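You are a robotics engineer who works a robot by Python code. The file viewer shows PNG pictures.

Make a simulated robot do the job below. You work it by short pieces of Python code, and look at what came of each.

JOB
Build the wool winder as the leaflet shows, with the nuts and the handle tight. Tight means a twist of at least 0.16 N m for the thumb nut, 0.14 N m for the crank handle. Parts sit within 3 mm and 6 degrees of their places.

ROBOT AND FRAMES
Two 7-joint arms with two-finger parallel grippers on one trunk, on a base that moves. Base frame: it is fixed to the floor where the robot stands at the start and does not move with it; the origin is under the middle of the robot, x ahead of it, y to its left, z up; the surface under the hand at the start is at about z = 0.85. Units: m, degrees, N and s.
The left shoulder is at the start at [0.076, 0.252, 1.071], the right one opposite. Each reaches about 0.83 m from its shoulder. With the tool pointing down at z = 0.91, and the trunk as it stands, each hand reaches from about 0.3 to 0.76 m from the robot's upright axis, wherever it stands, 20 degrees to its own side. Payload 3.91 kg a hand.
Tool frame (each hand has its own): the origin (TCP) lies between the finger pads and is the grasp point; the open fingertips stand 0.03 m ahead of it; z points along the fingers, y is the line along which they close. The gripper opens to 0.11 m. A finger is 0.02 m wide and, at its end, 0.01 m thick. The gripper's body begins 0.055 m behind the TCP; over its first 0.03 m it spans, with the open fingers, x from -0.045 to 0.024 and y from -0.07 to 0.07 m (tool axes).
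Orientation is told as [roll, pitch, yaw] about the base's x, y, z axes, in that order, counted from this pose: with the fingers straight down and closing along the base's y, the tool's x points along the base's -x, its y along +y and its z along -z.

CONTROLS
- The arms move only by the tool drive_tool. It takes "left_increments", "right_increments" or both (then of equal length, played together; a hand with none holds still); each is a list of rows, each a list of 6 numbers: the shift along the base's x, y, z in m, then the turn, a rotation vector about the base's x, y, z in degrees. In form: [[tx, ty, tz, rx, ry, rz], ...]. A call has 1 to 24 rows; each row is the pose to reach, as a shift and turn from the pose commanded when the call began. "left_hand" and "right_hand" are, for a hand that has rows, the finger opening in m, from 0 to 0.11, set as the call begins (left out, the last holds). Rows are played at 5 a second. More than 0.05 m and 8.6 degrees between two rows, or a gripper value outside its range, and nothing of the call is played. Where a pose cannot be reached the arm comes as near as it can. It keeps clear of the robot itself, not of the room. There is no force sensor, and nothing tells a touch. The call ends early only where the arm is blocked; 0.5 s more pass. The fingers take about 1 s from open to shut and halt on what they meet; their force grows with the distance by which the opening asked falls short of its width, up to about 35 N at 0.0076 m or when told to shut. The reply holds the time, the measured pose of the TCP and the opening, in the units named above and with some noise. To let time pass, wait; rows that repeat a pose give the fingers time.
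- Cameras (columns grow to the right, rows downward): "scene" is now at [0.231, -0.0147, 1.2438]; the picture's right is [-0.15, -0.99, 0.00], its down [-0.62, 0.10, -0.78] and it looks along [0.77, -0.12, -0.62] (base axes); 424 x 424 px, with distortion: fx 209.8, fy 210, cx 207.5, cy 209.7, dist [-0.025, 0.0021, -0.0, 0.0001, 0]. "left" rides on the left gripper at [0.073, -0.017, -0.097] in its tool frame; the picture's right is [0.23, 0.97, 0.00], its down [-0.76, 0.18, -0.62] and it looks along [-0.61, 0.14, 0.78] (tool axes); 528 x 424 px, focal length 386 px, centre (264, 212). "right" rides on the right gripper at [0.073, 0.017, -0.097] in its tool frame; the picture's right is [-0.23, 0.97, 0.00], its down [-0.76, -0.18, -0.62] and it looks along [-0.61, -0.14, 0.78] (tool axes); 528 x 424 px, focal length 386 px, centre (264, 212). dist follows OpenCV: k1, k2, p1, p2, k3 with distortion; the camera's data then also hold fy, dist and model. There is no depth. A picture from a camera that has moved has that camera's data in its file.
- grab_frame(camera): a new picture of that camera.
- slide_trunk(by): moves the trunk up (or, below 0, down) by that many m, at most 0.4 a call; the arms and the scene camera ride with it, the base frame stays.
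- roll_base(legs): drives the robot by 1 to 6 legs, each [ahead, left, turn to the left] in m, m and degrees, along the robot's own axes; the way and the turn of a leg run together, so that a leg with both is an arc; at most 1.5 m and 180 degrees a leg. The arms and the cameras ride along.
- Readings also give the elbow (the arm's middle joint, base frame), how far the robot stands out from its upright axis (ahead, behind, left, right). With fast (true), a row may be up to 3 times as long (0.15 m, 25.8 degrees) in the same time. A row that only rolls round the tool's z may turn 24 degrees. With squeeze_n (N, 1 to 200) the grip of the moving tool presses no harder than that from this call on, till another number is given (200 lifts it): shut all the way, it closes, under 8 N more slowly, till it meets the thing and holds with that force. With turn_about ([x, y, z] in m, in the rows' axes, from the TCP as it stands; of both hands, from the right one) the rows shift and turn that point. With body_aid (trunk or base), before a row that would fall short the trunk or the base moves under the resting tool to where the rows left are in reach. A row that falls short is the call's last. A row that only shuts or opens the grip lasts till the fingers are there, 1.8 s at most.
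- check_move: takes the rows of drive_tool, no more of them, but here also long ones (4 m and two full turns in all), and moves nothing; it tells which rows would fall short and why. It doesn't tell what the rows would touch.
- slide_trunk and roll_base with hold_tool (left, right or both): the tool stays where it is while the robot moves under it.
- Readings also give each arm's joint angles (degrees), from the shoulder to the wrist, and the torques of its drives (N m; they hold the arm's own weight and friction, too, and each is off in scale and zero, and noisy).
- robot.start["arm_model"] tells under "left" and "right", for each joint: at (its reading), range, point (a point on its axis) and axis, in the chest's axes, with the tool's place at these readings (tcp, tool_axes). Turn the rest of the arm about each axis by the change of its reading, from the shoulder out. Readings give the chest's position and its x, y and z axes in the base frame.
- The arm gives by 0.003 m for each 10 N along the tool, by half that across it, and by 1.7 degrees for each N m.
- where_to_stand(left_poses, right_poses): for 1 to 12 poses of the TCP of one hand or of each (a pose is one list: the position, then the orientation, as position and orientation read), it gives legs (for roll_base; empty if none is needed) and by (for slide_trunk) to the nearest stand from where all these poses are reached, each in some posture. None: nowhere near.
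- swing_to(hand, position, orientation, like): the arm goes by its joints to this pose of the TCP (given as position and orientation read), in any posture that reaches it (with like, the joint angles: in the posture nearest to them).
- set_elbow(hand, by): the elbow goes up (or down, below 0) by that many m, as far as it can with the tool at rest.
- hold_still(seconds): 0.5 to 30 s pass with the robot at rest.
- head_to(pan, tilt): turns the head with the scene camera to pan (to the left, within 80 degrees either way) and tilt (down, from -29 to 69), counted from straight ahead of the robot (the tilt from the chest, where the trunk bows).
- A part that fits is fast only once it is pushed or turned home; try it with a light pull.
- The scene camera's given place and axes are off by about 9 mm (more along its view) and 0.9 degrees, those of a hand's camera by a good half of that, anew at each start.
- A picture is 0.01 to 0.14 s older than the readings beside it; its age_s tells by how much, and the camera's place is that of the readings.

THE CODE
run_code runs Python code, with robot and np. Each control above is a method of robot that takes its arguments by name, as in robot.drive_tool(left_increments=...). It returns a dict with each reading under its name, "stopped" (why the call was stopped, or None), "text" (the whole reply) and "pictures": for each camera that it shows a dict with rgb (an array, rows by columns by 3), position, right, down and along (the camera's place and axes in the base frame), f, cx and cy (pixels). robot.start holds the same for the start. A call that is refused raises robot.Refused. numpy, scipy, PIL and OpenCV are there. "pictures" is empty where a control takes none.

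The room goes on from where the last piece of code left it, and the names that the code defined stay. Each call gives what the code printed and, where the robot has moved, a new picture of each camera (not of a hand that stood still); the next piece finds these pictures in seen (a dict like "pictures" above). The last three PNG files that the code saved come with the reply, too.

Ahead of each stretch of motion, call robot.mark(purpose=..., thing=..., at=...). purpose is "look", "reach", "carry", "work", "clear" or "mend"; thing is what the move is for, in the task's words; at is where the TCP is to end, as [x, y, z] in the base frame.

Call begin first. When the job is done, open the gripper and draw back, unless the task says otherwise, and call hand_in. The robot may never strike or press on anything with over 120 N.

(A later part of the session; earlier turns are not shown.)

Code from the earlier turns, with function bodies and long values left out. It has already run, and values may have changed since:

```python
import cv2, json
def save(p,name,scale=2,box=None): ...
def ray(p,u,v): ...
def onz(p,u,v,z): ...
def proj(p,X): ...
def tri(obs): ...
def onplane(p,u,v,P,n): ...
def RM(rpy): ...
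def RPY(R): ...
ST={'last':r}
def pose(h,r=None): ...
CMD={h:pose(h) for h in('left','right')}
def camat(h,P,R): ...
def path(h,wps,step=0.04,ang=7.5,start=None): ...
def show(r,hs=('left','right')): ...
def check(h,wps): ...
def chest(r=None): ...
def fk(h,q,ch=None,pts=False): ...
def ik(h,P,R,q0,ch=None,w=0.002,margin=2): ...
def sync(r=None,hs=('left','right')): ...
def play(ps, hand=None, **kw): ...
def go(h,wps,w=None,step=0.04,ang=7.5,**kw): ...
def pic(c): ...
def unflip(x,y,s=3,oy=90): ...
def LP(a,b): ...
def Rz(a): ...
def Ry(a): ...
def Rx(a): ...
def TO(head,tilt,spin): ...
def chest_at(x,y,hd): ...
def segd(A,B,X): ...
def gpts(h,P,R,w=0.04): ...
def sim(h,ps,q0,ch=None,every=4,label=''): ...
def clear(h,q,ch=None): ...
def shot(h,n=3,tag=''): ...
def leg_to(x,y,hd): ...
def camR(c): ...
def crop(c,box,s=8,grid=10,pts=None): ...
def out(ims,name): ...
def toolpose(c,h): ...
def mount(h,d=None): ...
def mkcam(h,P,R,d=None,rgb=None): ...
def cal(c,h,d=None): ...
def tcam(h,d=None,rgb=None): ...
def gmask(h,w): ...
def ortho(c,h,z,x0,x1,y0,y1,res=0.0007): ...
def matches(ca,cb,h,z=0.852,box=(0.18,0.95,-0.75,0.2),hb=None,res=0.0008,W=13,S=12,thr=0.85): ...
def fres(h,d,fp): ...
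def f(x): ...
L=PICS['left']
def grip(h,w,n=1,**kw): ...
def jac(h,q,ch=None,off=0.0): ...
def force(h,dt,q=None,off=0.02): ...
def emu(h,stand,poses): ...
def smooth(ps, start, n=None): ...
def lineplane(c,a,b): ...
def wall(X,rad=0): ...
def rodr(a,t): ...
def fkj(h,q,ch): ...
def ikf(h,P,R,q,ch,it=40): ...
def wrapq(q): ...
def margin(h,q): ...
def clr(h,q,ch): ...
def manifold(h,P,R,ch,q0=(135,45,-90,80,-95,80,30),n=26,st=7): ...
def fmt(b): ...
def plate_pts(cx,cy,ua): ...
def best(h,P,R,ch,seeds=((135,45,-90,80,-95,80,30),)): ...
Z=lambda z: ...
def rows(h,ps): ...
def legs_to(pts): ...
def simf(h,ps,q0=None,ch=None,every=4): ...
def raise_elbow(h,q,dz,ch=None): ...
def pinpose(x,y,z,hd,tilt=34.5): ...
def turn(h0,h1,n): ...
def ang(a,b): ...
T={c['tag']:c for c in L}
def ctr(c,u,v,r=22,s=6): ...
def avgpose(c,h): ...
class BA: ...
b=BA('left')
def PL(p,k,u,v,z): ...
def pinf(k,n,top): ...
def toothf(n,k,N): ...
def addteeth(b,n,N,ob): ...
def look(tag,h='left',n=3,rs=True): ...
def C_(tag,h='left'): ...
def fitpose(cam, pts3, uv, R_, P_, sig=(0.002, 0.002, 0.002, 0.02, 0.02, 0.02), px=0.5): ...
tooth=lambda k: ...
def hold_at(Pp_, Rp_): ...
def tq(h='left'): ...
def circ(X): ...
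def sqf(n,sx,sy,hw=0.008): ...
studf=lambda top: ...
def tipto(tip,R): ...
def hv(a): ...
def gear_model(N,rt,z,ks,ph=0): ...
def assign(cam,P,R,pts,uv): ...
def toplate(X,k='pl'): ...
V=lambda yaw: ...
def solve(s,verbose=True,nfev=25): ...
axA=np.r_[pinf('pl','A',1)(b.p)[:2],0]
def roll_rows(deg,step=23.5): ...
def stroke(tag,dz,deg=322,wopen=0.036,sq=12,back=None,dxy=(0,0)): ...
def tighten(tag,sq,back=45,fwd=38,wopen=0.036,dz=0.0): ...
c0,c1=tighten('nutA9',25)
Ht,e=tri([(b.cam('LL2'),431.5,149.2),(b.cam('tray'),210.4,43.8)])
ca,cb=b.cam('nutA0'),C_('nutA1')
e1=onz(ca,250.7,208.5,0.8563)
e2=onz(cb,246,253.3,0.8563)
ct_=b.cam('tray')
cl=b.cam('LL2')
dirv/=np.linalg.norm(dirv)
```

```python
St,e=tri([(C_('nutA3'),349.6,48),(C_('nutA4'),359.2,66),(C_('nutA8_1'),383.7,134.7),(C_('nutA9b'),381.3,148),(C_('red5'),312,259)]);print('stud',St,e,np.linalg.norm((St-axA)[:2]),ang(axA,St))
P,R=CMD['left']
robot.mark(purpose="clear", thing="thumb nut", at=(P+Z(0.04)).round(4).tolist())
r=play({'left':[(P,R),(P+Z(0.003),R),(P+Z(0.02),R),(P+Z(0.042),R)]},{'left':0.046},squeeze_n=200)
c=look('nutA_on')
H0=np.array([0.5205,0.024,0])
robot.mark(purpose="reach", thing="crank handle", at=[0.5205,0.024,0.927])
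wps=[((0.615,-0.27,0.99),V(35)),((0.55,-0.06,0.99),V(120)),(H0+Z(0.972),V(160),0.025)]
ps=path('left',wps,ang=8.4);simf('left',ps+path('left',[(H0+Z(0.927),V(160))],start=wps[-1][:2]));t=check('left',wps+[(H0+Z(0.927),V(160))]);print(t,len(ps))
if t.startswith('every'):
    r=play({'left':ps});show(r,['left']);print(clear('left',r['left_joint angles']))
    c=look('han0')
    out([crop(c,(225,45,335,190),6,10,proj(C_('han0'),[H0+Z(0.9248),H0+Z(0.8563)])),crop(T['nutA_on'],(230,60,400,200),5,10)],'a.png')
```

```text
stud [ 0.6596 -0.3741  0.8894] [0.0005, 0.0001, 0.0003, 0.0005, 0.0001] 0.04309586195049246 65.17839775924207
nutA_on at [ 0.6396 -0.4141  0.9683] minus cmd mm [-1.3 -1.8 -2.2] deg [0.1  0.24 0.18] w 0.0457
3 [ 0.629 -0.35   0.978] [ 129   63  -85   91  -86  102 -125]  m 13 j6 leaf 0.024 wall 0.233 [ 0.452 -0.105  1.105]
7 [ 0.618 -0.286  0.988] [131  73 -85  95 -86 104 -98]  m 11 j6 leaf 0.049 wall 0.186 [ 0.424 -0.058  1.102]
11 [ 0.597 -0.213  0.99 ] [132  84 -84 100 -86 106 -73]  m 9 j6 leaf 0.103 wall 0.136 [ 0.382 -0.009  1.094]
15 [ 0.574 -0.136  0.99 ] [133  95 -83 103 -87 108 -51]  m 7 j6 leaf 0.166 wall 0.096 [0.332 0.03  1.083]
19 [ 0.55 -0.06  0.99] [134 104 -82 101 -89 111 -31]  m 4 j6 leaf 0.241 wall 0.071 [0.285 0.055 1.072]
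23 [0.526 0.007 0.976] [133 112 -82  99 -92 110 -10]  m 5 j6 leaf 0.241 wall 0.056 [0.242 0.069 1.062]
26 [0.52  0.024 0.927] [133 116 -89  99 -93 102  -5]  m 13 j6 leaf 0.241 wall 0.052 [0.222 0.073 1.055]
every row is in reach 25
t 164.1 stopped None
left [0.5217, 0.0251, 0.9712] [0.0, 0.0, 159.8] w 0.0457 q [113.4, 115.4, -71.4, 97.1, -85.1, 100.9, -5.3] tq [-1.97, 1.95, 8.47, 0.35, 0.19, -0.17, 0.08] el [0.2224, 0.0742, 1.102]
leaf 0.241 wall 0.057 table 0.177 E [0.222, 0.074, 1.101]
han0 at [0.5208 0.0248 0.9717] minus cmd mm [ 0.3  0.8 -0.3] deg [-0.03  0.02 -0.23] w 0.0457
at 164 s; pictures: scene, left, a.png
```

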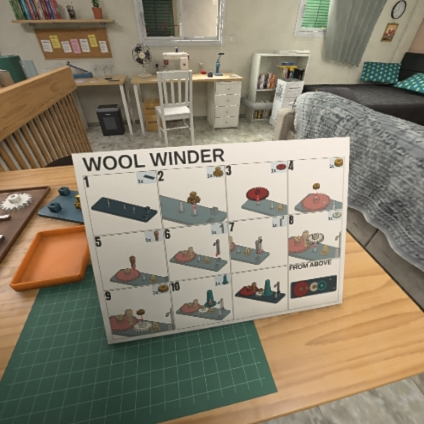

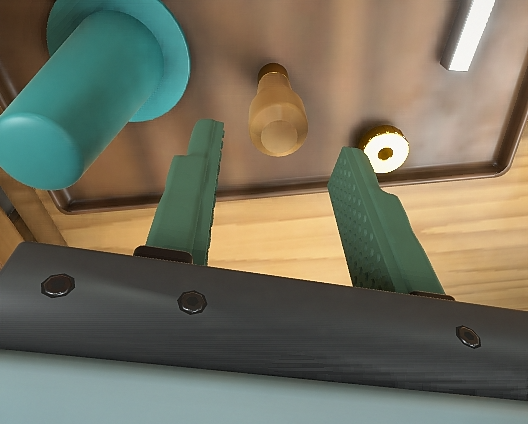

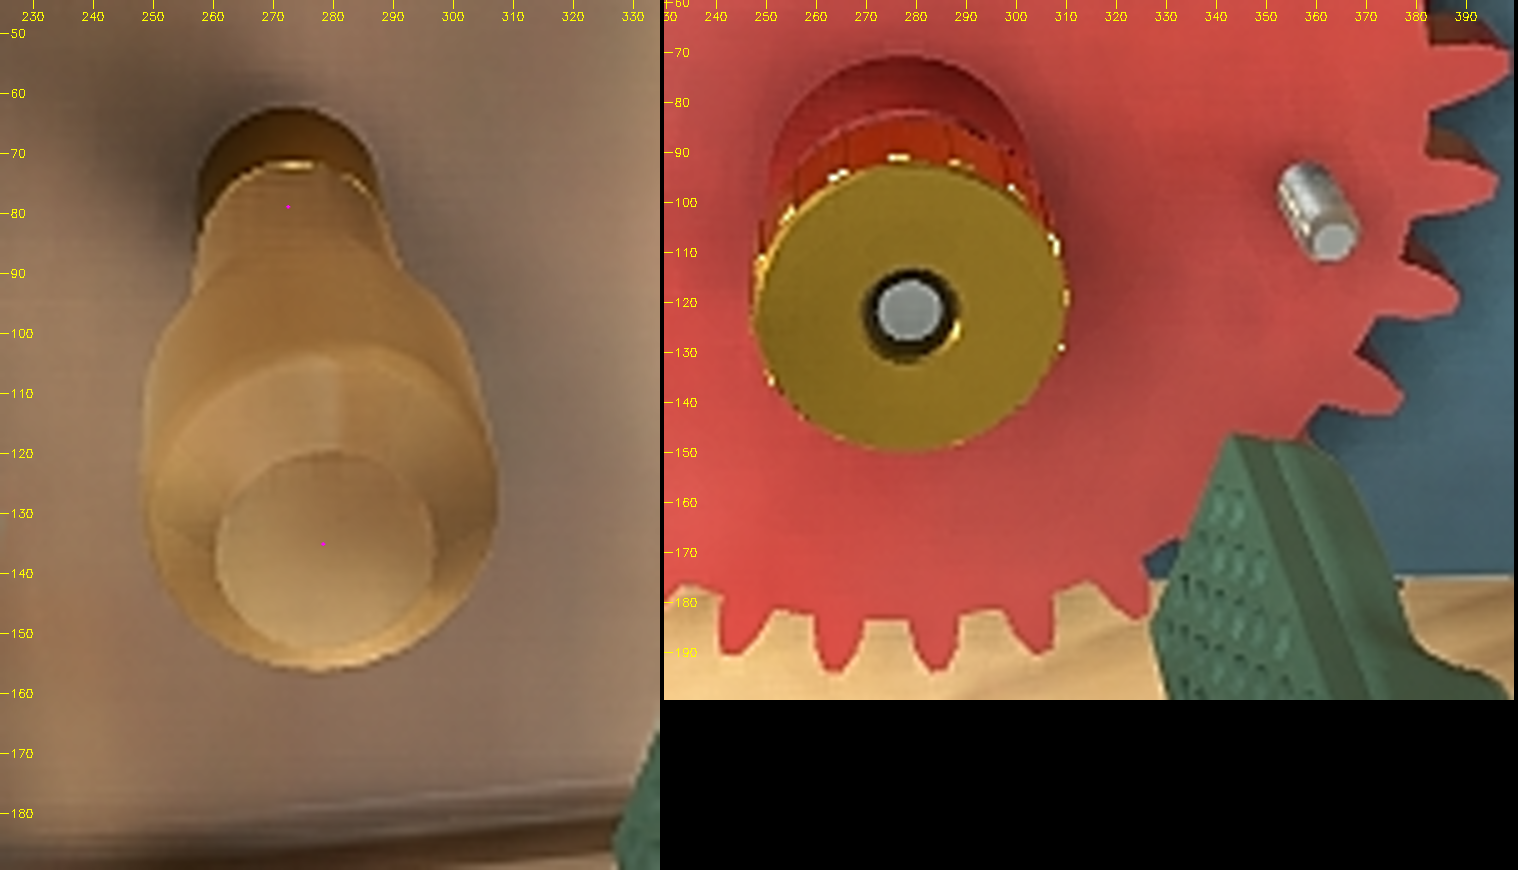

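```python
ch0=C_('han0');Ht,e=tri([(b.cam('LL2'),431.5,149.2),(b.cam('tray'),210.4,43.8),(ch0,278.6,136.4)]);print(Ht,e)
H0=Ht*[1,1,0]
r=go('left',[(H0+Z(0.927),V(160),0.014)],w=0.04)
c=look('han1');ch1=C_('han1')
out([crop(c,(235,85,325,245),6,10,proj(ch1,[Ht,H0+Z(0.8563),np.r_[c['avg'][0][:2],Ht[2]]]))],'a.png')
```

```text
[0.5201 0.0241 0.9251] [0.0001, 0.0002, 0.0001]
han1 at [0.5203 0.0249 0.9267] minus cmd mm [ 0.2  0.8 -0.3] deg [ 0.05  0.16 -0.14] w 0.0397
at 165 s; pictures: scene, left, a.png
```

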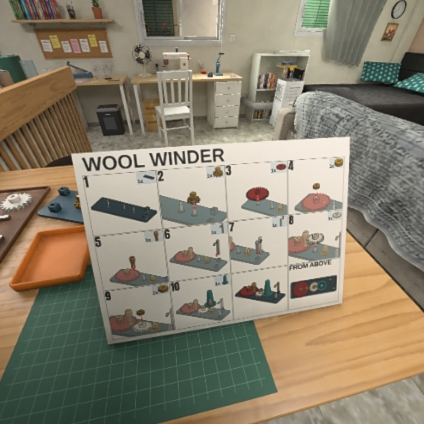

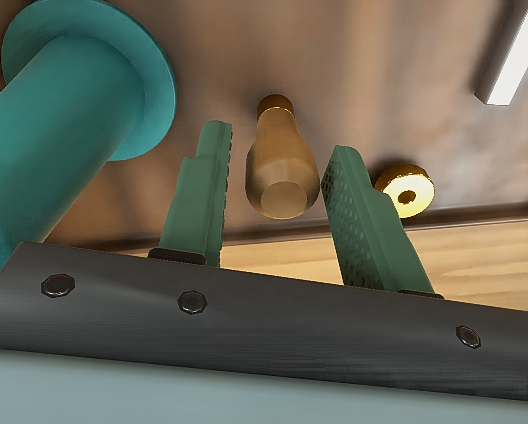

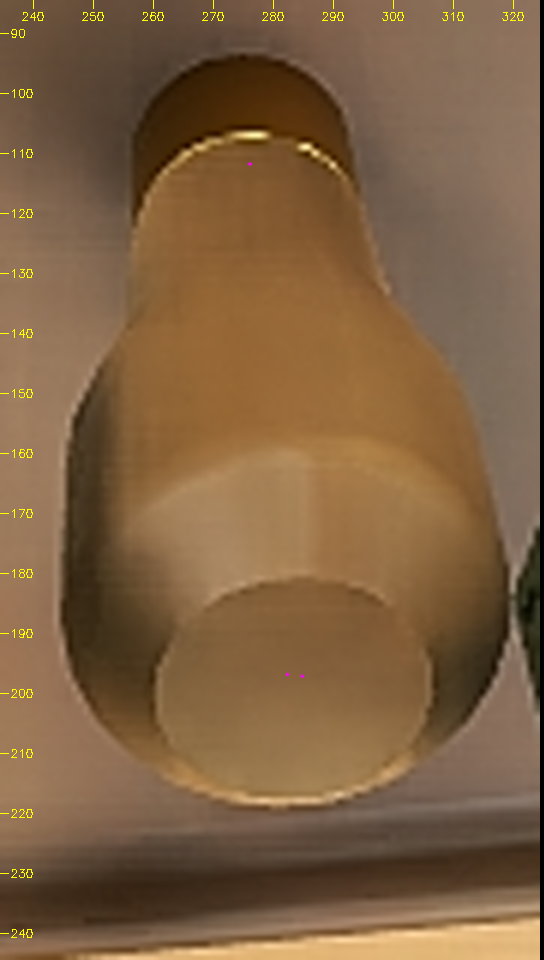

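```python
r=grip('left',0.0,squeeze_n=20);show(r,['left']);c=look('han2',rs=False)
S0_=St*[1,1,0];zS=St[2];HL=0.0712  # handle's foot below the TCP
robot.mark(purpose="carry", thing="crank handle", at=(S0_+Z(0.955)).round(4).tolist())
P,R=CMD['left']
wps=[(P+[0,-0.003,0.04],R,0.02),((0.57,-0.11,0.995),V(200)),((0.65,-0.32,0.995),V(262)),(S0_+Z(zS+HL+0.016),V(278),0.02)]
ps=path('left',wps,ang=8.4);simf('left',ps);t=check('left',wps+[(S0_+Z(0.952),V(y)) for y in(278,180,80,-44)]);print(t,len(ps))
if t.startswith('every'):
    r=play({'left':ps});show(r,['left']);print(clear('left',r['left_joint angles']));print([l for l in r['text'].split('\n') if 'allow' in l])
    c=look('han3')
    out([crop(T['han2'],(235,70,325,230),6,10),crop(c,(235,70,325,230),6,10,proj(C_('han3'),[St,St-Z(0.012)]))],'a.png')
```

```text
t 166.6 stopped None
left [0.5208, 0.0241, 0.927] [0.0, -0.1, 159.8] w 0.0253 q [112.0, 116.5, -78.5, 98.7, -85.4, 92.5, -5.2] tq [-2.2, 2.58, 8.71, 0.24, 0.21, -0.25, 0.04] el [0.2184, 0.0732, 1.1041]
han2 at [0.521  0.0242 0.9271] minus cmd mm [ 0.8 -0.7  0.4] deg [-0.01 -0.14 -0.  ] w 0.0253
3 [ 0.53  -0.004  0.972] [112 113 -70  99 -84 101   8]  m 14 j6 leaf 0.240 wall 0.062 [0.237 0.07  1.104]
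7 [ 0.57  -0.11   0.995] [111  98 -62 101 -85 107  56]  m 8 j6 leaf 0.207 wall 0.089 [0.316 0.039 1.093]
11 [ 0.61  -0.215  0.995] [112  80 -60  96 -89 111  99]  m 4 j6 leaf 0.160 wall 0.147 [ 0.395 -0.022  1.077]
15 [ 0.65  -0.32   0.995] [115  62 -61  85 -95 112 135]  m 3 j6 leaf 0.083 wall 0.235 [ 0.455 -0.11   1.07 ]
18 [ 0.66  -0.374  0.977] [114  54 -63  80 -98 110 153]  m 5 j6 leaf 0.076 wall 0.277 [ 0.471 -0.152  1.063]
every row is in reach 19
t 170.9 stopped None
left [0.6605, -0.3746, 0.9781] [-0.2, 0.0, -81.9] w 0.0253 q [118.7, 55.0, -69.8, 79.3, -94.7, 107.6, 153.6] tq [14.2, 0.2, 7.86, 1.59, 0.25, -0.26, -0.02] el [0.4675, -0.1479, 1.0776]
leaf 0.079 wall 0.274 table 0.169 E [0.47, -0.148, 1.079]
["left joints allow a turn about the tool's z of: [320.0, -20.0]"]
han3 at [ 0.6612 -0.3756  0.9783] minus cmd mm [ 1.7 -1.5  1.7] deg [-0.13  0.27  0.12] w 0.0253
at 171 s; pictures: scene, left, a.png
```

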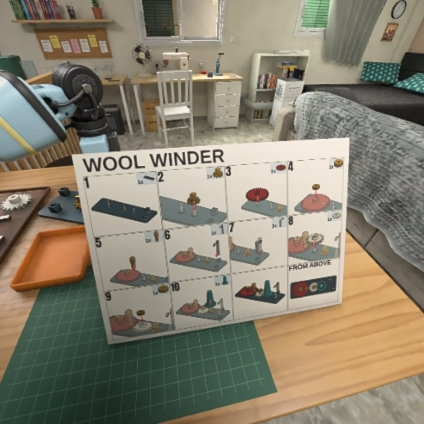

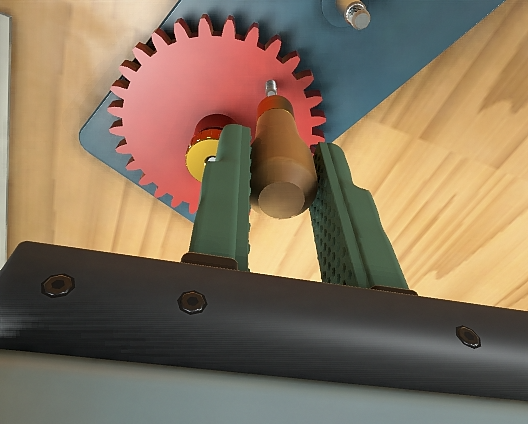

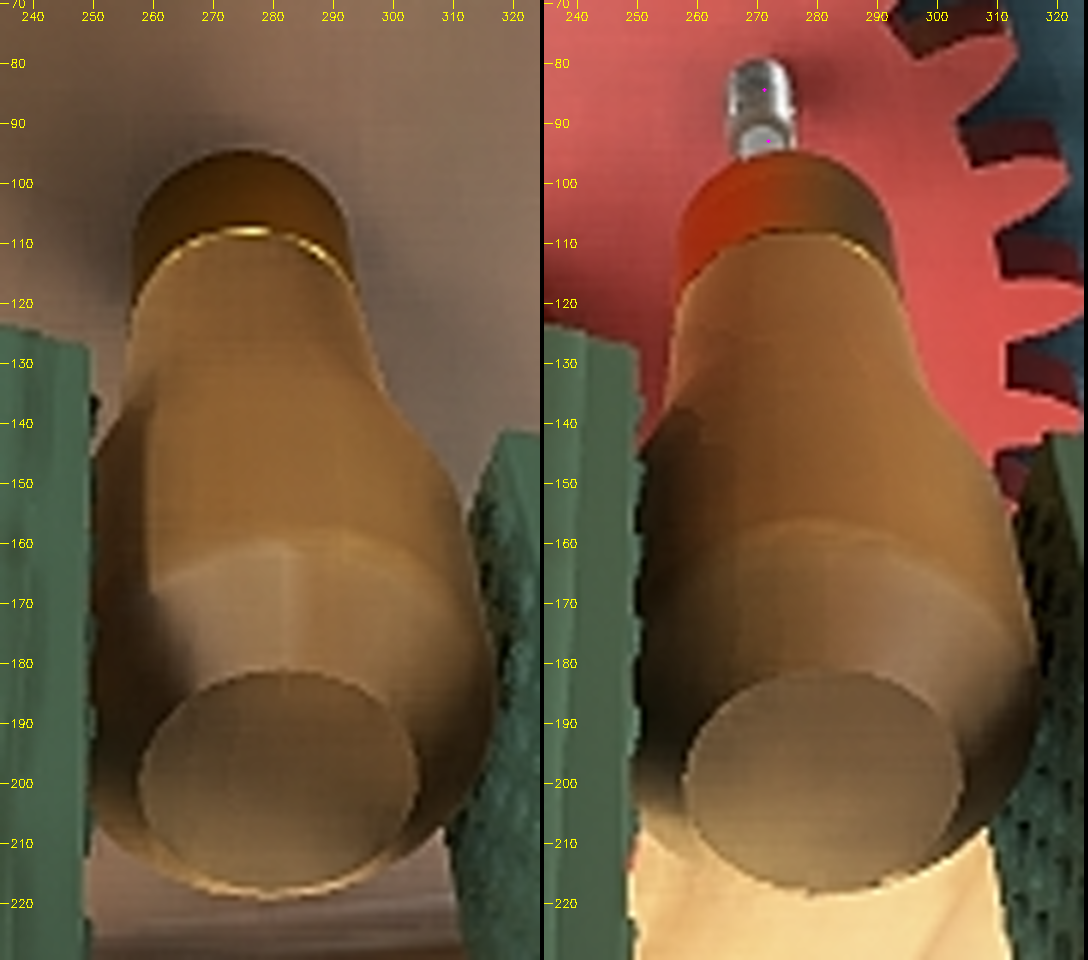

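```python
def intool(u,v,z,h='left'):
    o_,d_=ray(tcam(h),u,v);return o_+d_*(z-o_[2])/d_[2]
print(proj(tcam('left'),[[0.0085,0,HL],[0,0.0085,HL],[0,-0.0085,HL],[0,0,HL]]))
foot=intool(274.8,94.6,HL)-[0.0085,0,0];foot[1]=intool(274.8,110.5,HL)[1];print('foot',foot,'top',intool(281,200.2,0.0016))
so=onz(C_('han3'),270.8,93.6,zS);print(so,St)
aimH=(0.7*so+0.3*St)*[1,1,0]-(V(278)@(foot*[0.6,1,0]))*[1,1,0];print(aimH);tq0=tq()
r=go('left',[(aimH+Z(zS+HL+0.003),V(278),0.005),(aimH+Z(zS+HL-0.005),V(278),0.002)]);show(r,['left'])
c=look('han4',rs=False);print('F',force('left',tq()-tq0,off=0.07))
out([crop(c,(235,70,325,230),6,10,proj(C_('han4'),[St,St-Z(0.012)]))],'a.png')
```

```text
[[278.5607  94.6013]
 [291.0983 114.7573]
 [257.075  107.5965]
 [274.2063 111.2021]]
foot [-0.0004  0.0002  0.0712] top [-0.0015 -0.0001  0.0016]
[ 0.6592 -0.3746  0.8894] [ 0.6596 -0.3741  0.8894]
[ 0.6591 -0.3742  0.    ]
t 172.7 stopped None
left [0.6588, -0.3724, 0.9526] [0.2, -0.1, -82.0] w 0.0253 q [115.9, 56.4, -70.1, 81.7, -95.5, 104.6, 154.2] tq [14.55, 0.55, 8.28, 1.29, 0.3, -0.11, -0.04] el [0.4685, -0.1421, 1.0675]
han4 at [ 0.6587 -0.3729  0.9536] minus cmd mm [-0.4  1.3 -2. ] deg [-0.1  -0.22  0.  ] w 0.0253
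F [-0.3666  0.4862  1.1162]
at 173 s; pictures: scene, left, a.png
```

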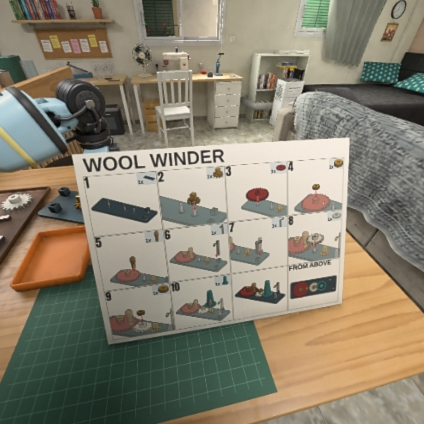

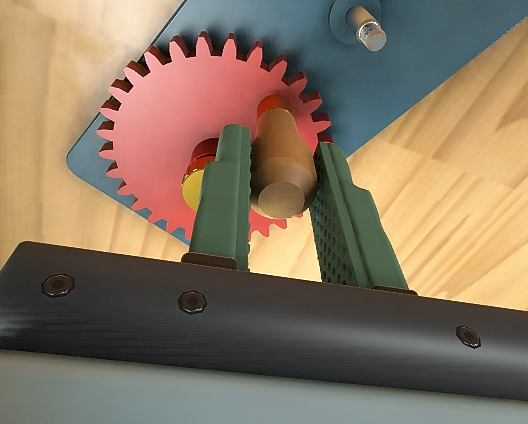

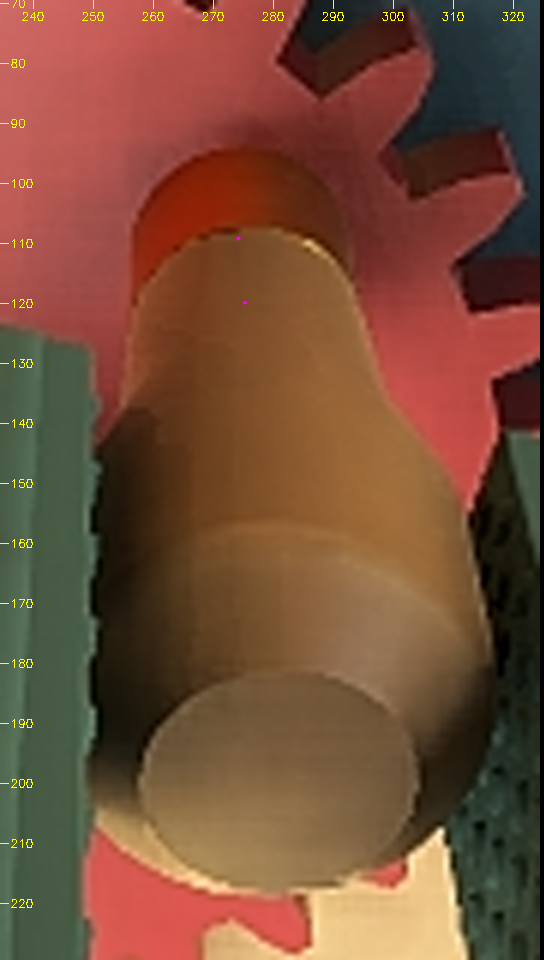

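```python
robot.mark(purpose="work", thing="crank handle", at=(aimH+Z(0.948)).round(4).tolist())
P=CMD['left'][0]
r=go('left',[(P+[0.0002,-0.0007,-0.0035],V(278),0.002)]);show(r,['left'])
c=look('han5',rs=False);print('F',force('left',tq()-tq0,off=0.07))
out([crop(T[t],(235,70,325,230),5,10) for t in('han4','han5')],'a.png')
```

```text
t 173.3 stopped None
left [0.6589, -0.3724, 0.9524] [0.1, -0.2, -81.9] w 0.0253 q [115.8, 56.3, -70.0, 81.6, -95.5, 104.6, 154.2] tq [11.26, -0.61, 6.51, 1.79, 0.59, -0.59, 0.04] el [0.4657, -0.1417, 1.0669]
han5 at [ 0.6587 -0.3729  0.9534] minus cmd mm [-0.6  2.   1.3] deg [-0.19 -0.17  0.07] w 0.0253
F [-0.38   -1.7679 -5.7607]
at 173 s; pictures: scene, a.png
```

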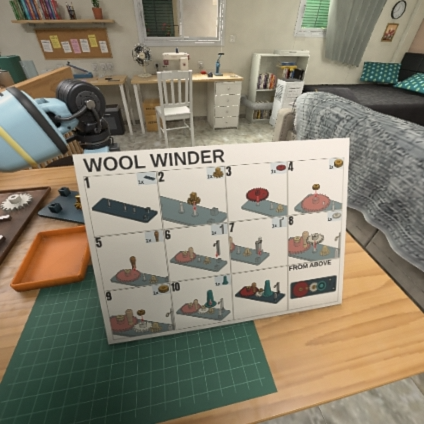

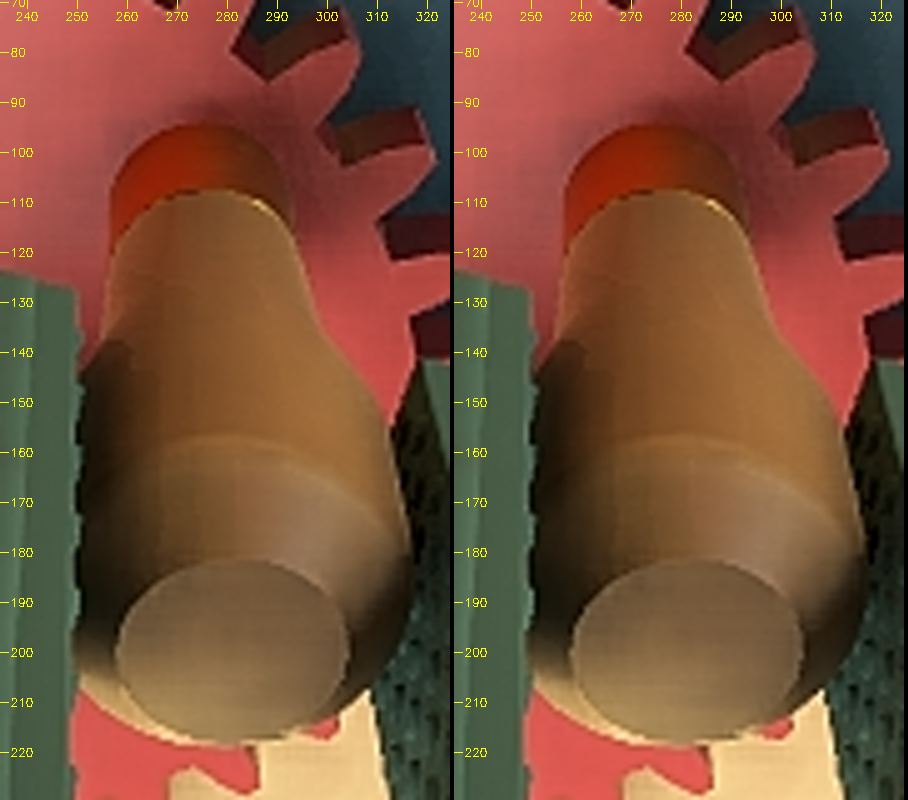

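```python
r=play({'left':roll_rows(322)},squeeze_n=15);show(r,['left'])
c=look('han6',rs=False);print('F',force('left',tq()-tq0,off=0.07))
out([crop(c,(130,20,430,260),4,20)],'a.png')
```

```text
t 176.6 stopped None
left [0.6595, -0.3729, 0.9524] [0.1, -0.1, -43.8] w 0.0256 q [117.4, 56.4, -73.6, 81.2, -94.2, 102.9, -167.7] tq [12.86, -0.98, 7.22, 1.81, 0.66, -0.37, -0.07] el [0.4693, -0.1414, 1.0777]
han6 at [ 0.6601 -0.374   0.9527] minus cmd mm [0.8 0.9 0.6] deg [ 0.03 -0.08  0.1 ] w 0.0256
F [-1.1139 -1.3175 -2.5628]
at 177 s; pictures: scene, left, a.png
```

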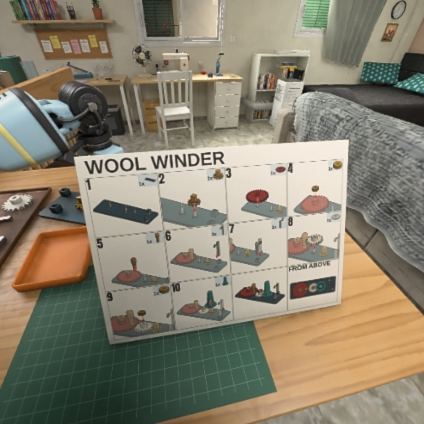

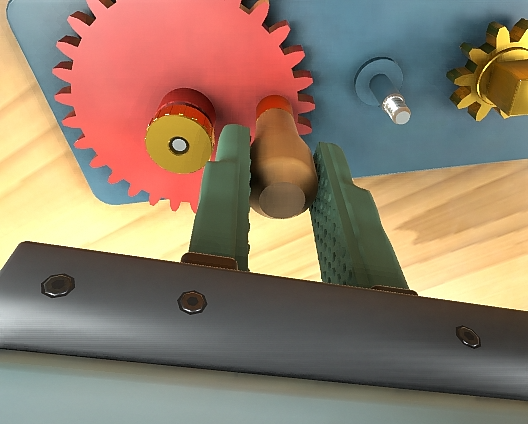

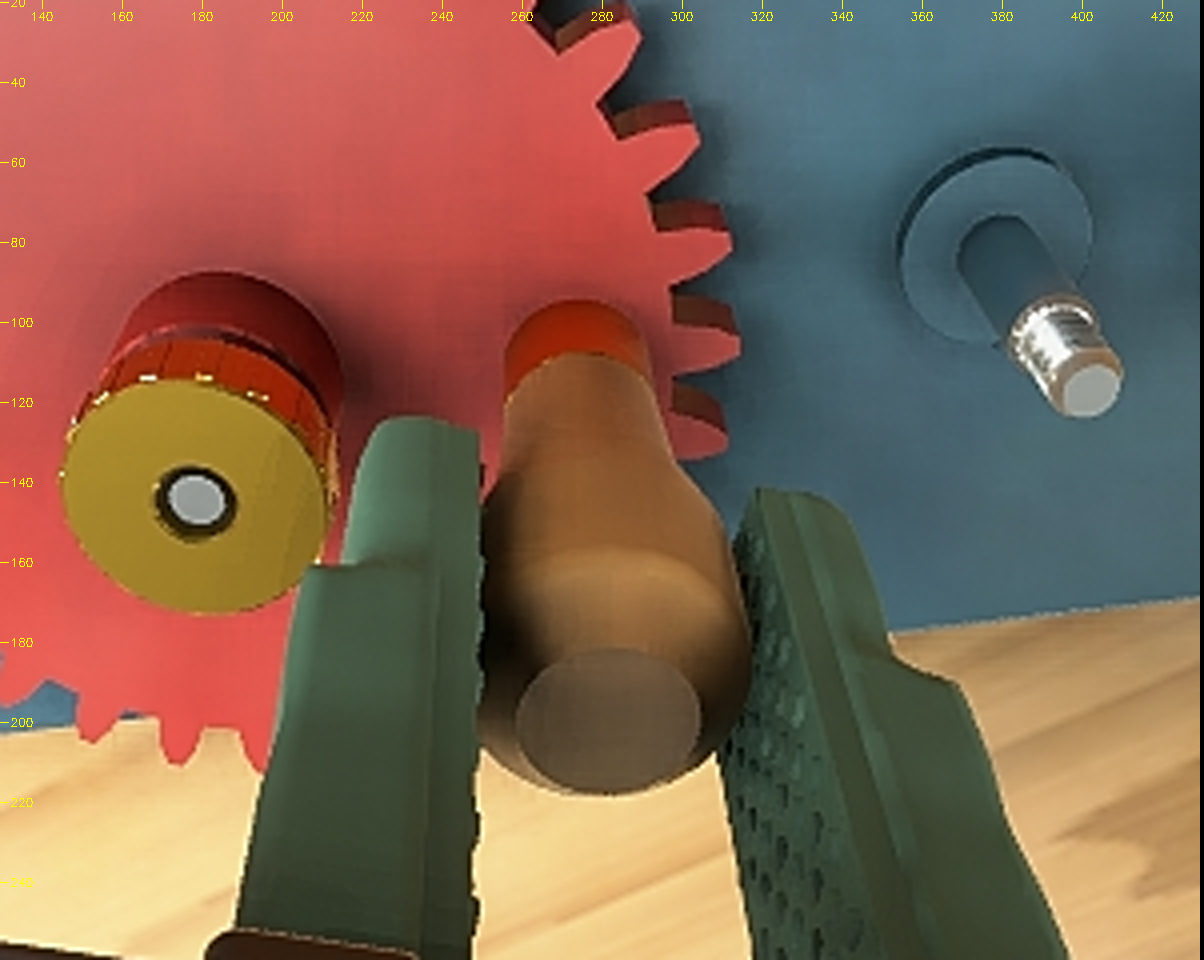

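```python
for k in range(3):
    c=stroke('han7_%d'%k,0.0010 if k==0 else -0.0009,deg=316 if k==0 else 316,back=320 if k==0 else 316,wopen=0.034,sq=15,dxy=(0.0003,0.0003) if k==0 else (0,0))
    if tq()[6]<-0.11 or abs(c['w']-0.0256)>0.001: break
out([crop(x,(240,60,340,230),4,10) for x in L[-4:]],'a.png')
```

```text
han7_0 at [ 0.6603 -0.3753  0.9512] minus cmd mm [ 0.7 -0.7 -1.9] deg [ 0.45 -0.17  0.23] w 0.0259
  w 0.0259 q7 -163.5 t7 open/closed/end 0.05 0.0 0.01 F [-0.  -0.1  4.2]
han7_1 at [ 0.6581 -0.3737  0.9506] minus cmd mm [-1.5  0.9 -1.6] deg [ 0.07 -0.06  0.08] w 0.0257
  w 0.0257 q7 -163.6 t7 open/closed/end -0.01 0.05 0.06 F [-1.4  0.   2.4]
han7_2 at [ 0.6601 -0.3743  0.9494] minus cmd mm [ 0.6  0.3 -1.8] deg [ 0.32 -0.07 -0.18] w 0.0255
  w 0.0255 q7 -163.9 t7 open/closed/end 0.04 -0.02 -0.06 F [ 0.  -0.4 -0.4]
at 202 s; pictures: scene, left, a.png
```

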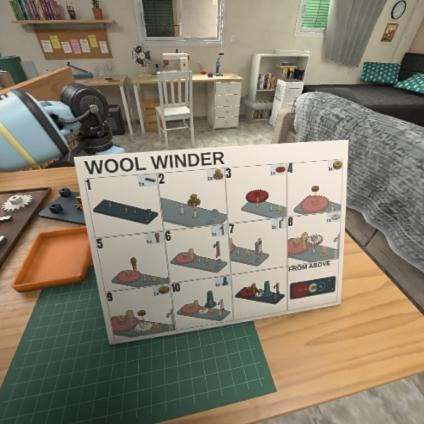

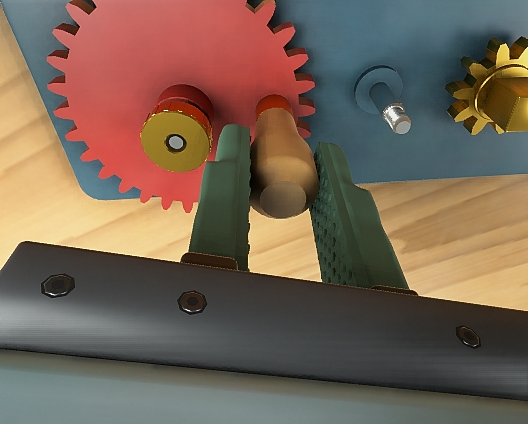

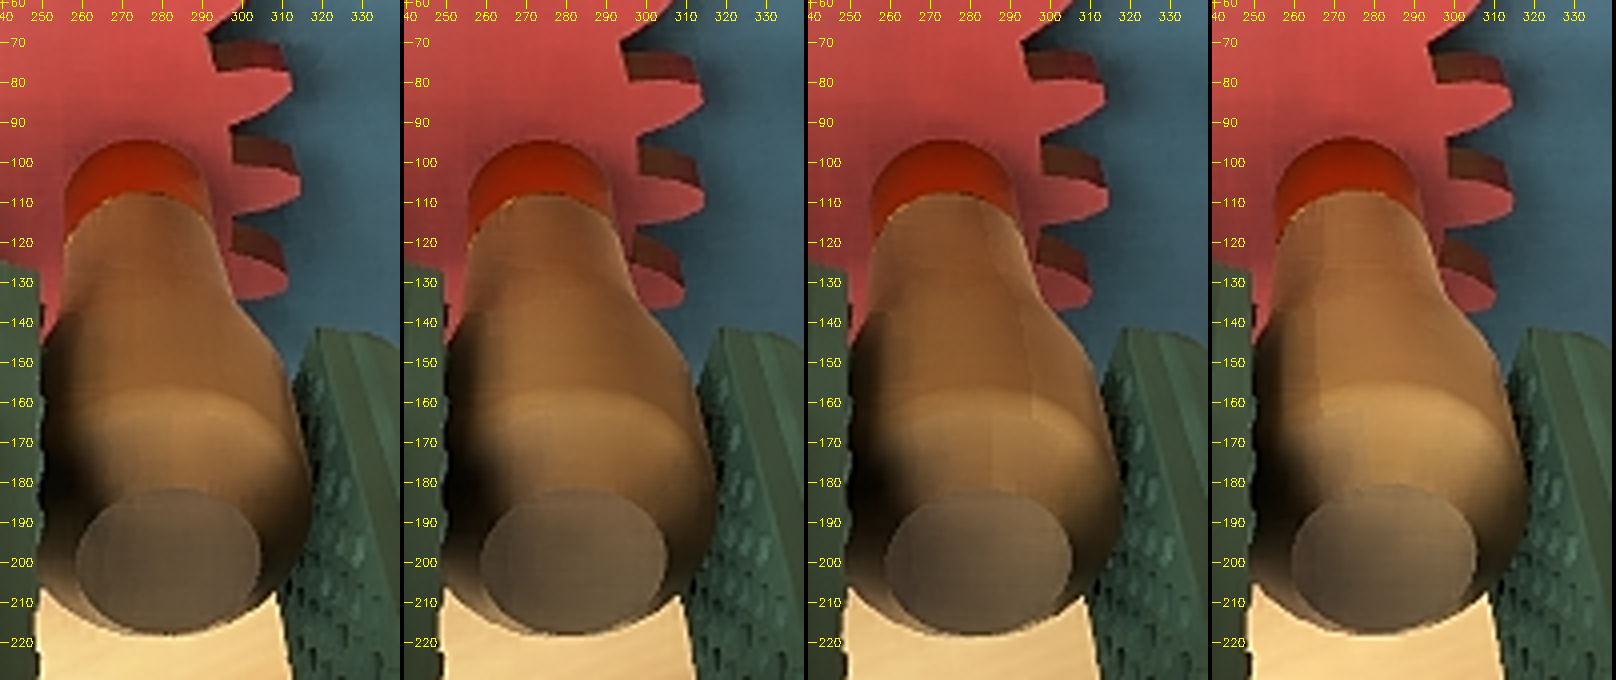

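```python
def topuv(c,ref='han7_2',box=(258,178,308,222)):
    g=lambda x:cv2.cvtColor(x['rgb'],cv2.COLOR_RGB2GRAY).astype(np.float32)
    e=lambda a:cv2.GaussianBlur(np.hypot(cv2.Sobel(a,5,1,0),cv2.Sobel(a,5,0,1)),(0,0),1)
    x0,y0,x1,y1=box;m=cv2.matchTemplate(e(g(c))[y0-20:y1+20,x0-8:x1+8],e(g(T[ref]))[y0:y1,x0:x1],cv2.TM_CCOEFF_NORMED);l=cv2.minMaxLoc(m);return l[3][0]-8,l[3][1]-20,round(l[1],2)
def redc(c):
    im=c['rgb'].astype(int);return im
P,R=CMD['left'];P=P+Z(-0.0006);n=14
r=play({'left':[(P,R)]*2+[(P,R@Rz(-316*i/n)) for i in range(1,n+1)]},{'left':0.034})
r=grip('left',0.0,squeeze_n=18);c=look('han8_s',rs=False);print(tq()[6])
seg=[]
for k in range(5):
    r=play({'left':roll_rows(62,21)});c=look('han8_%d'%k,rs=False);seg.append(c)
    print('  yaw',r['left_orientation'][2],'t7',tq()[6],'w',r['left_width'],'F',force('left',tq()-tq0,off=0.02).round(1))
    im=c['rgb'].astype(int)[85:135,262:288];fer=(im[...,0]>2.6*im[...,1])
    if tq()[6]<-0.09 or abs(r['left_width']-0.0255)>0.0008: break
out([crop(x,(240,60,340,230),3,20) for x in [T['han8_s']]+seg],'a.png')
```

```text
han8_s at [ 0.6608 -0.3742  0.9487] minus cmd mm [ 1.2  0.4 -1.9] deg [ 0.06 -0.02  0.36] w 0.0259
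0.04
han8_0 at [ 0.6594 -0.3745  0.9494] minus cmd mm [-0.2  0.1 -1.2] deg [ 0.04 -0.06  0.12] w 0.0259
  yaw -145.9 t7 0.03 w 0.0259 F [-1.2  0.5 -0.1]
han8_1 at [ 0.6592 -0.374   0.9483] minus cmd mm [-0.4  0.7 -2.4] deg [ 0.09 -0.13  0.13] w 0.0259
  yaw 152.2 t7 0.08 w 0.0259 F [0.1 0.8 3.4]
han8_2 at [ 0.662  -0.3732  0.9498] minus cmd mm [ 2.4  1.4 -0.9] deg [ 0.19 -0.38  0.51] w 0.026
  yaw 90.5 t7 -0.21 w 0.026 F [-7.4 -0.7  2.1]
at 211 s; pictures: scene, left, a.png
```

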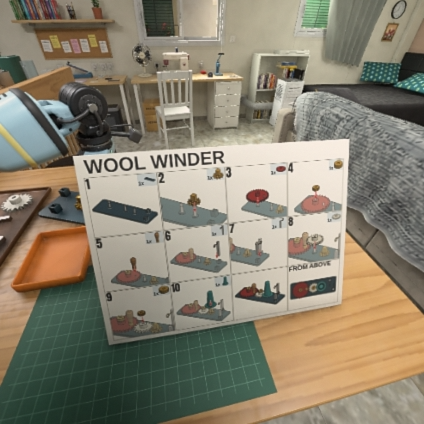

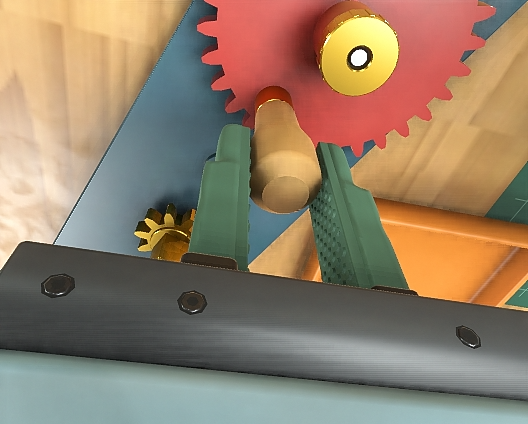

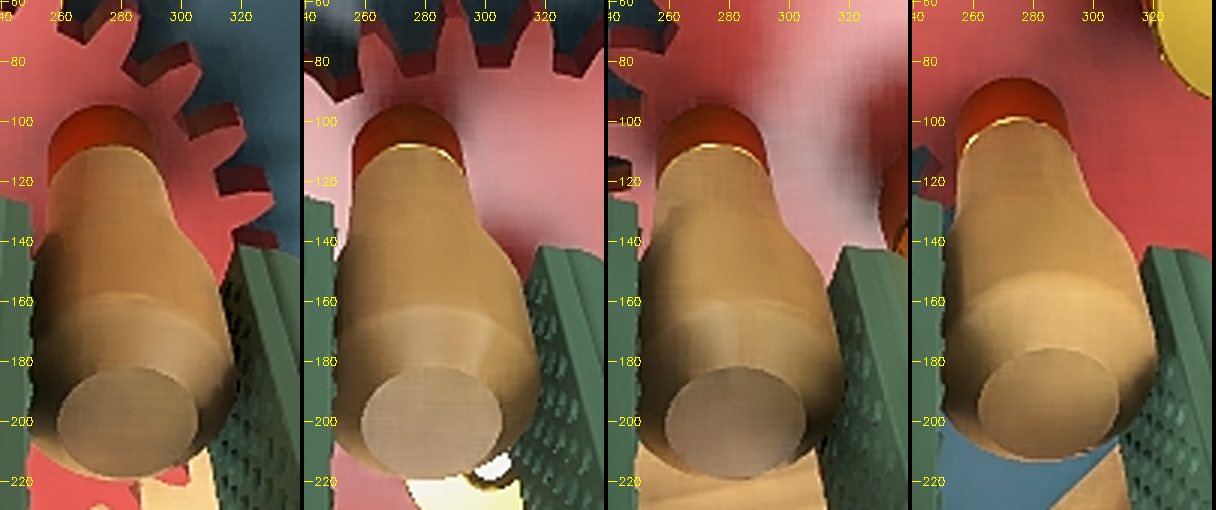

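```python
r=play({'left':[CMD['left']]+roll_rows(20,7)},{'left':0.0},squeeze_n=24);print(tq(),r['left_width'],force('left',tq()-tq0).round(1))
c=look('han9',rs=False)
r=robot.hold_still(seconds=0.5);ST['last']=r;print(tq(),force('left',tq()-tq0).round(1))
out([crop(x,(180,0,420,230),3,20) for x in [T['han8_2'],c]],'a.png')
```

```text
[14.12 -0.77  8.43  3.6   1.92  0.64 -0.26] 0.0258 [-9.1 -0.8  2.5]
han9 at [ 0.6625 -0.3718  0.9507] minus cmd mm [3.  2.8 0.1] deg [ 0.03 -0.55  0.55] w 0.0258
[14.15 -1.31  8.27  3.4   1.88  0.67 -0.24] [-9.  -0.7  2.3]
at 213 s; pictures: scene, left, a.png
```

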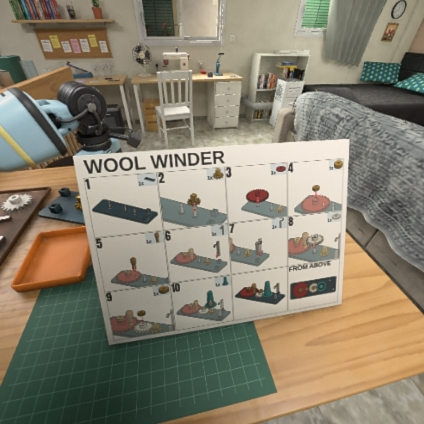

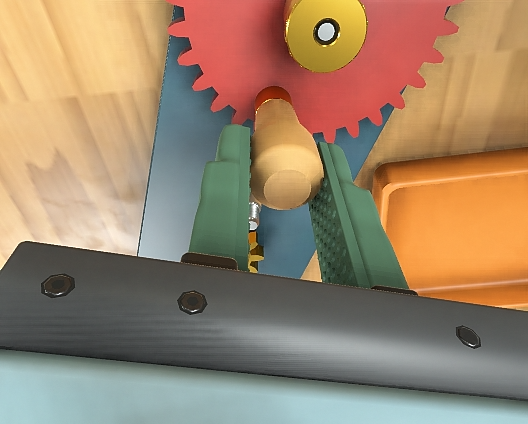

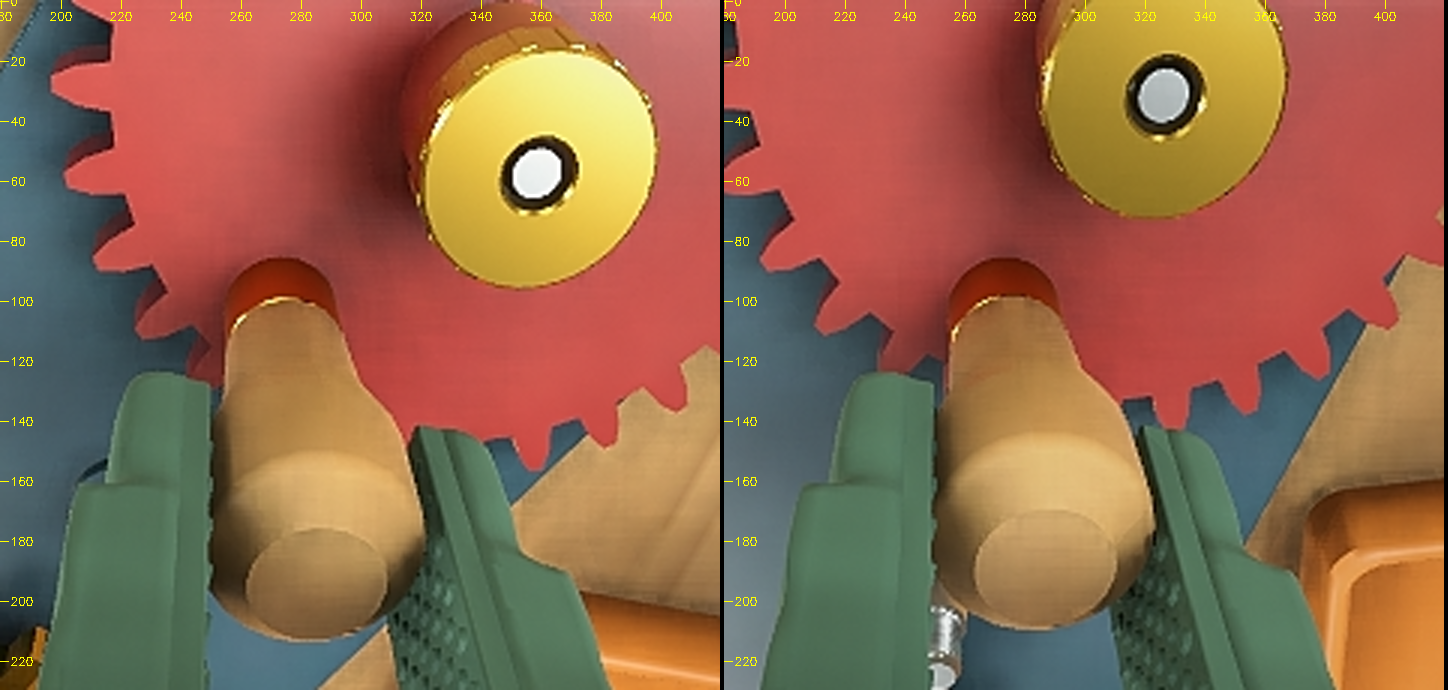

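```python
P,R=CMD['left']
robot.mark(purpose="clear", thing="crank handle", at=(P+Z(0.045)).round(4).tolist())
r=play({'left':[(P,R)]*3},{'left':0.0},squeeze_n=4);print(tq(),r['left_width']);c=look('han10',rs=False)
r=play({'left':[(P,R),(P,R),(P+Z(0.012),R),(P+Z(0.03),R),(P+Z(0.047),R)]},{'left':0.04},squeeze_n=200)
c=look('han11')
out([crop(x,(180,0,420,230),3,20) for x in [T['han10'],c]],'a.png')
```

```text
[13.96 -0.95  7.86  2.3   0.99 -0.18 -0.05] 0.0263
han10 at [ 0.6607 -0.3735  0.9525] minus cmd mm [1.1 1.1 1.8] deg [ 0.14 -0.35  0.02] w 0.0263
han11 at [ 0.6585 -0.3732  0.9971] minus cmd mm [-1.1  1.5 -0.6] deg [-0.27  0.21  0.03] w 0.0401
at 216 s; pictures: scene, left, a.png
```

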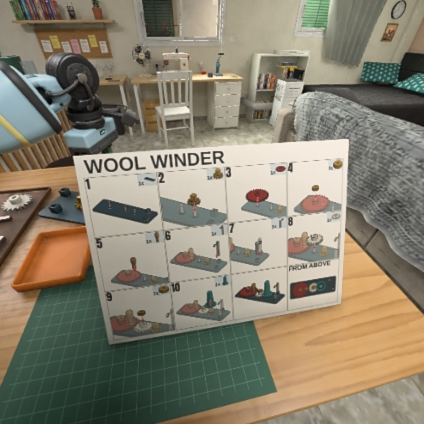

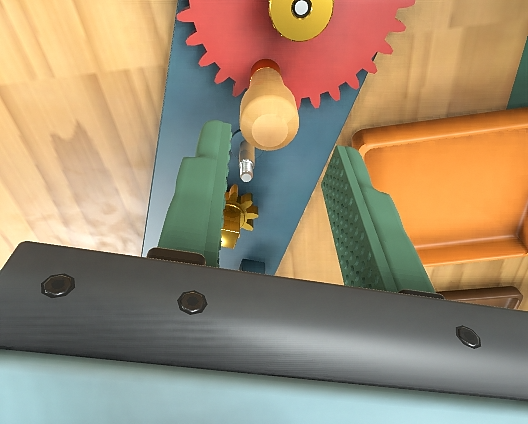

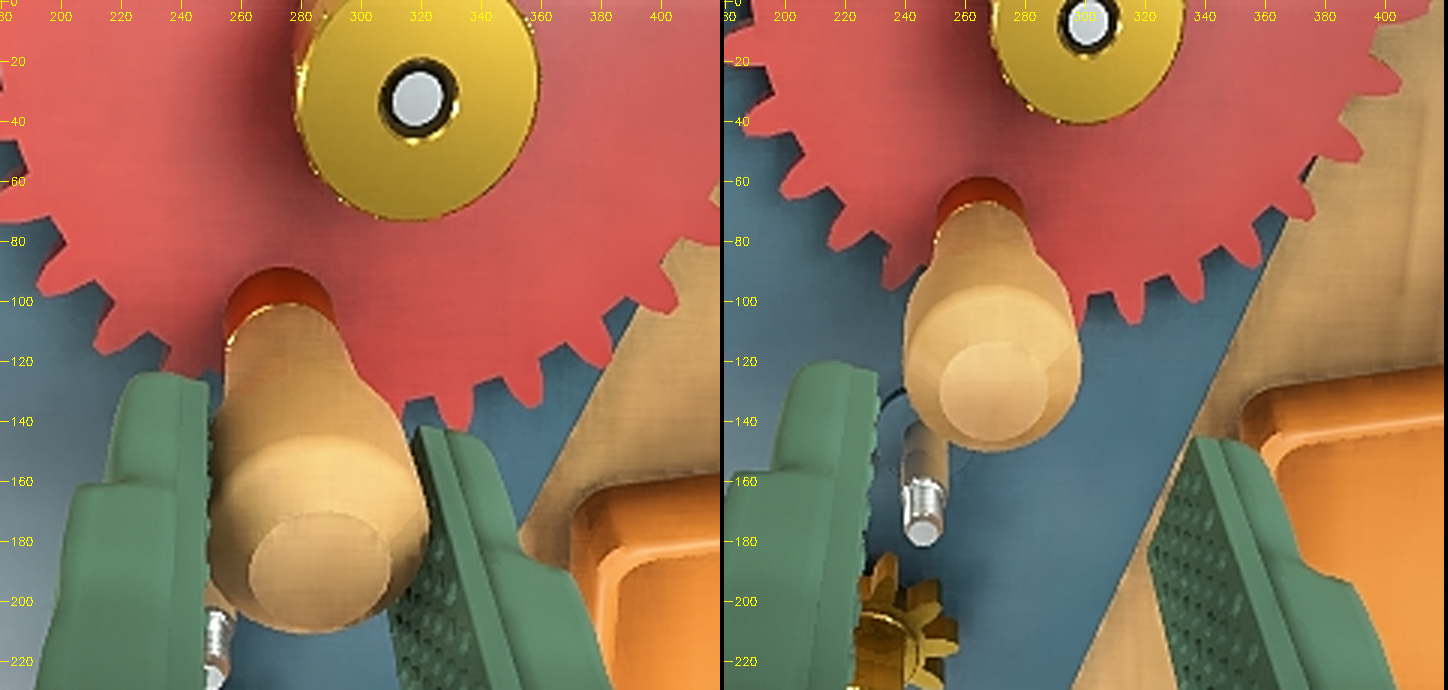

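```python
c11=C_('han11')
pinB=pinf('pl','B',1)(b.p);pinA=pinf('pl','A',1)(b.p);pinC=pinf('pl','C',1)(b.p)
print('A',onz(c11,301,7,pinA[2]),pinA,'B',onz(c11,246,177.2,pinB[2]),pinB)
top=onz(c11,269.7,129.7,0.877+0.0698);ft=onz(c11,266,58.5,0.877);print('top',top,'foot edge',ft,'foot centre',ft+0.0085*hv(70-12))
tips=[(404.5,27),(391.5,51),(376,72),(357,88),(337.5,100),(316.5,107.5),(235,95.5),(215.5,82.5),(199,64),(187,42.5)]
cc_,rr_,aa=circ([onz(c11,*p,0.877) for p in tips]);print(cc_,rr_.round(4),aa.round(1),((aa-66+6)%12-6).round(1))
print('stud angle',ang(cc_,ft+0.0085*hv(58)),ang(cc_,top),np.linalg.norm(top[:2]-cc_))
out([crop(T['han11'],(225,45,315,160),8,10,proj(c11,[np.r_[cc_+0.0432*hv(62.5)[:2]+0.0085*hv(a)[:2],0.877] for a in range(0,360,20)]+[np.r_[cc_+0.0432*hv(62.5)[:2]+0.008*hv(a)[:2],0.9468] for a in range(0,360,20)]))],'a.png')
```

```text
A [ 0.641  -0.4137  0.908 ] [ 0.6415 -0.4132  0.908 ] B [ 0.6795 -0.326   0.908 ] [ 0.6805 -0.3255  0.908 ]
top [ 0.661  -0.3745  0.9468] foot edge [ 0.6597 -0.3838  0.877 ] foot centre [ 0.6642 -0.3766  0.877 ]
[ 0.6413 -0.4124] [0.0623 0.0622 0.0628 0.0624 0.0626 0.0624 0.0619 0.0627 0.0627 0.0624] [159.6 147.3 134.9 122.5 110.5  98.3  50.4  37.8  25.2  13.5] [-2.4 -2.7 -3.1 -3.5 -3.5 -3.7 -3.6 -4.2 -4.8 -4.5]
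stud angle 57.368191954127894 62.474461853318786 0.04277735719702637
at 216 s; pictures: a.png
```

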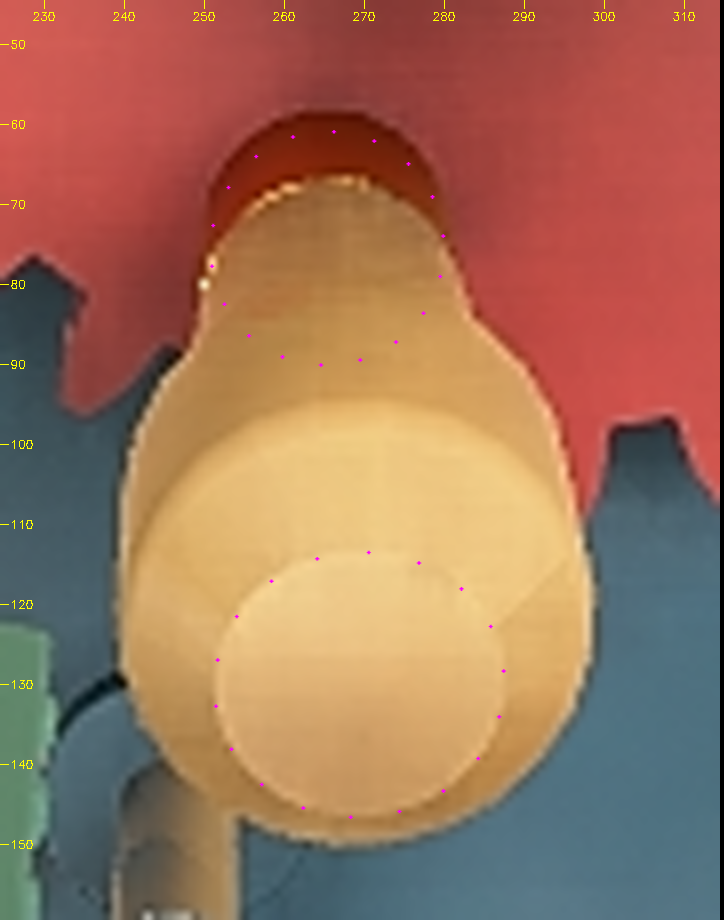

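```python
out([crop(T['pin5'],(172,142,222,204),8,10),crop(T['pin6'],(163,178,215,240),8,10),crop(T['pin7'],(158,205,212,268),8,10)],'a.png')
out([crop(T['pinion_on'],(288,142,335,205),8,10),crop(T['han11'],(232,252,275,280),8,10),crop(T['P2'],(358,0,395,20),8,10),crop(T['P1'],(435,0,480,20),8,10)],'b.png')
```

```text
at 216 s; pictures: a.png, b.png
```

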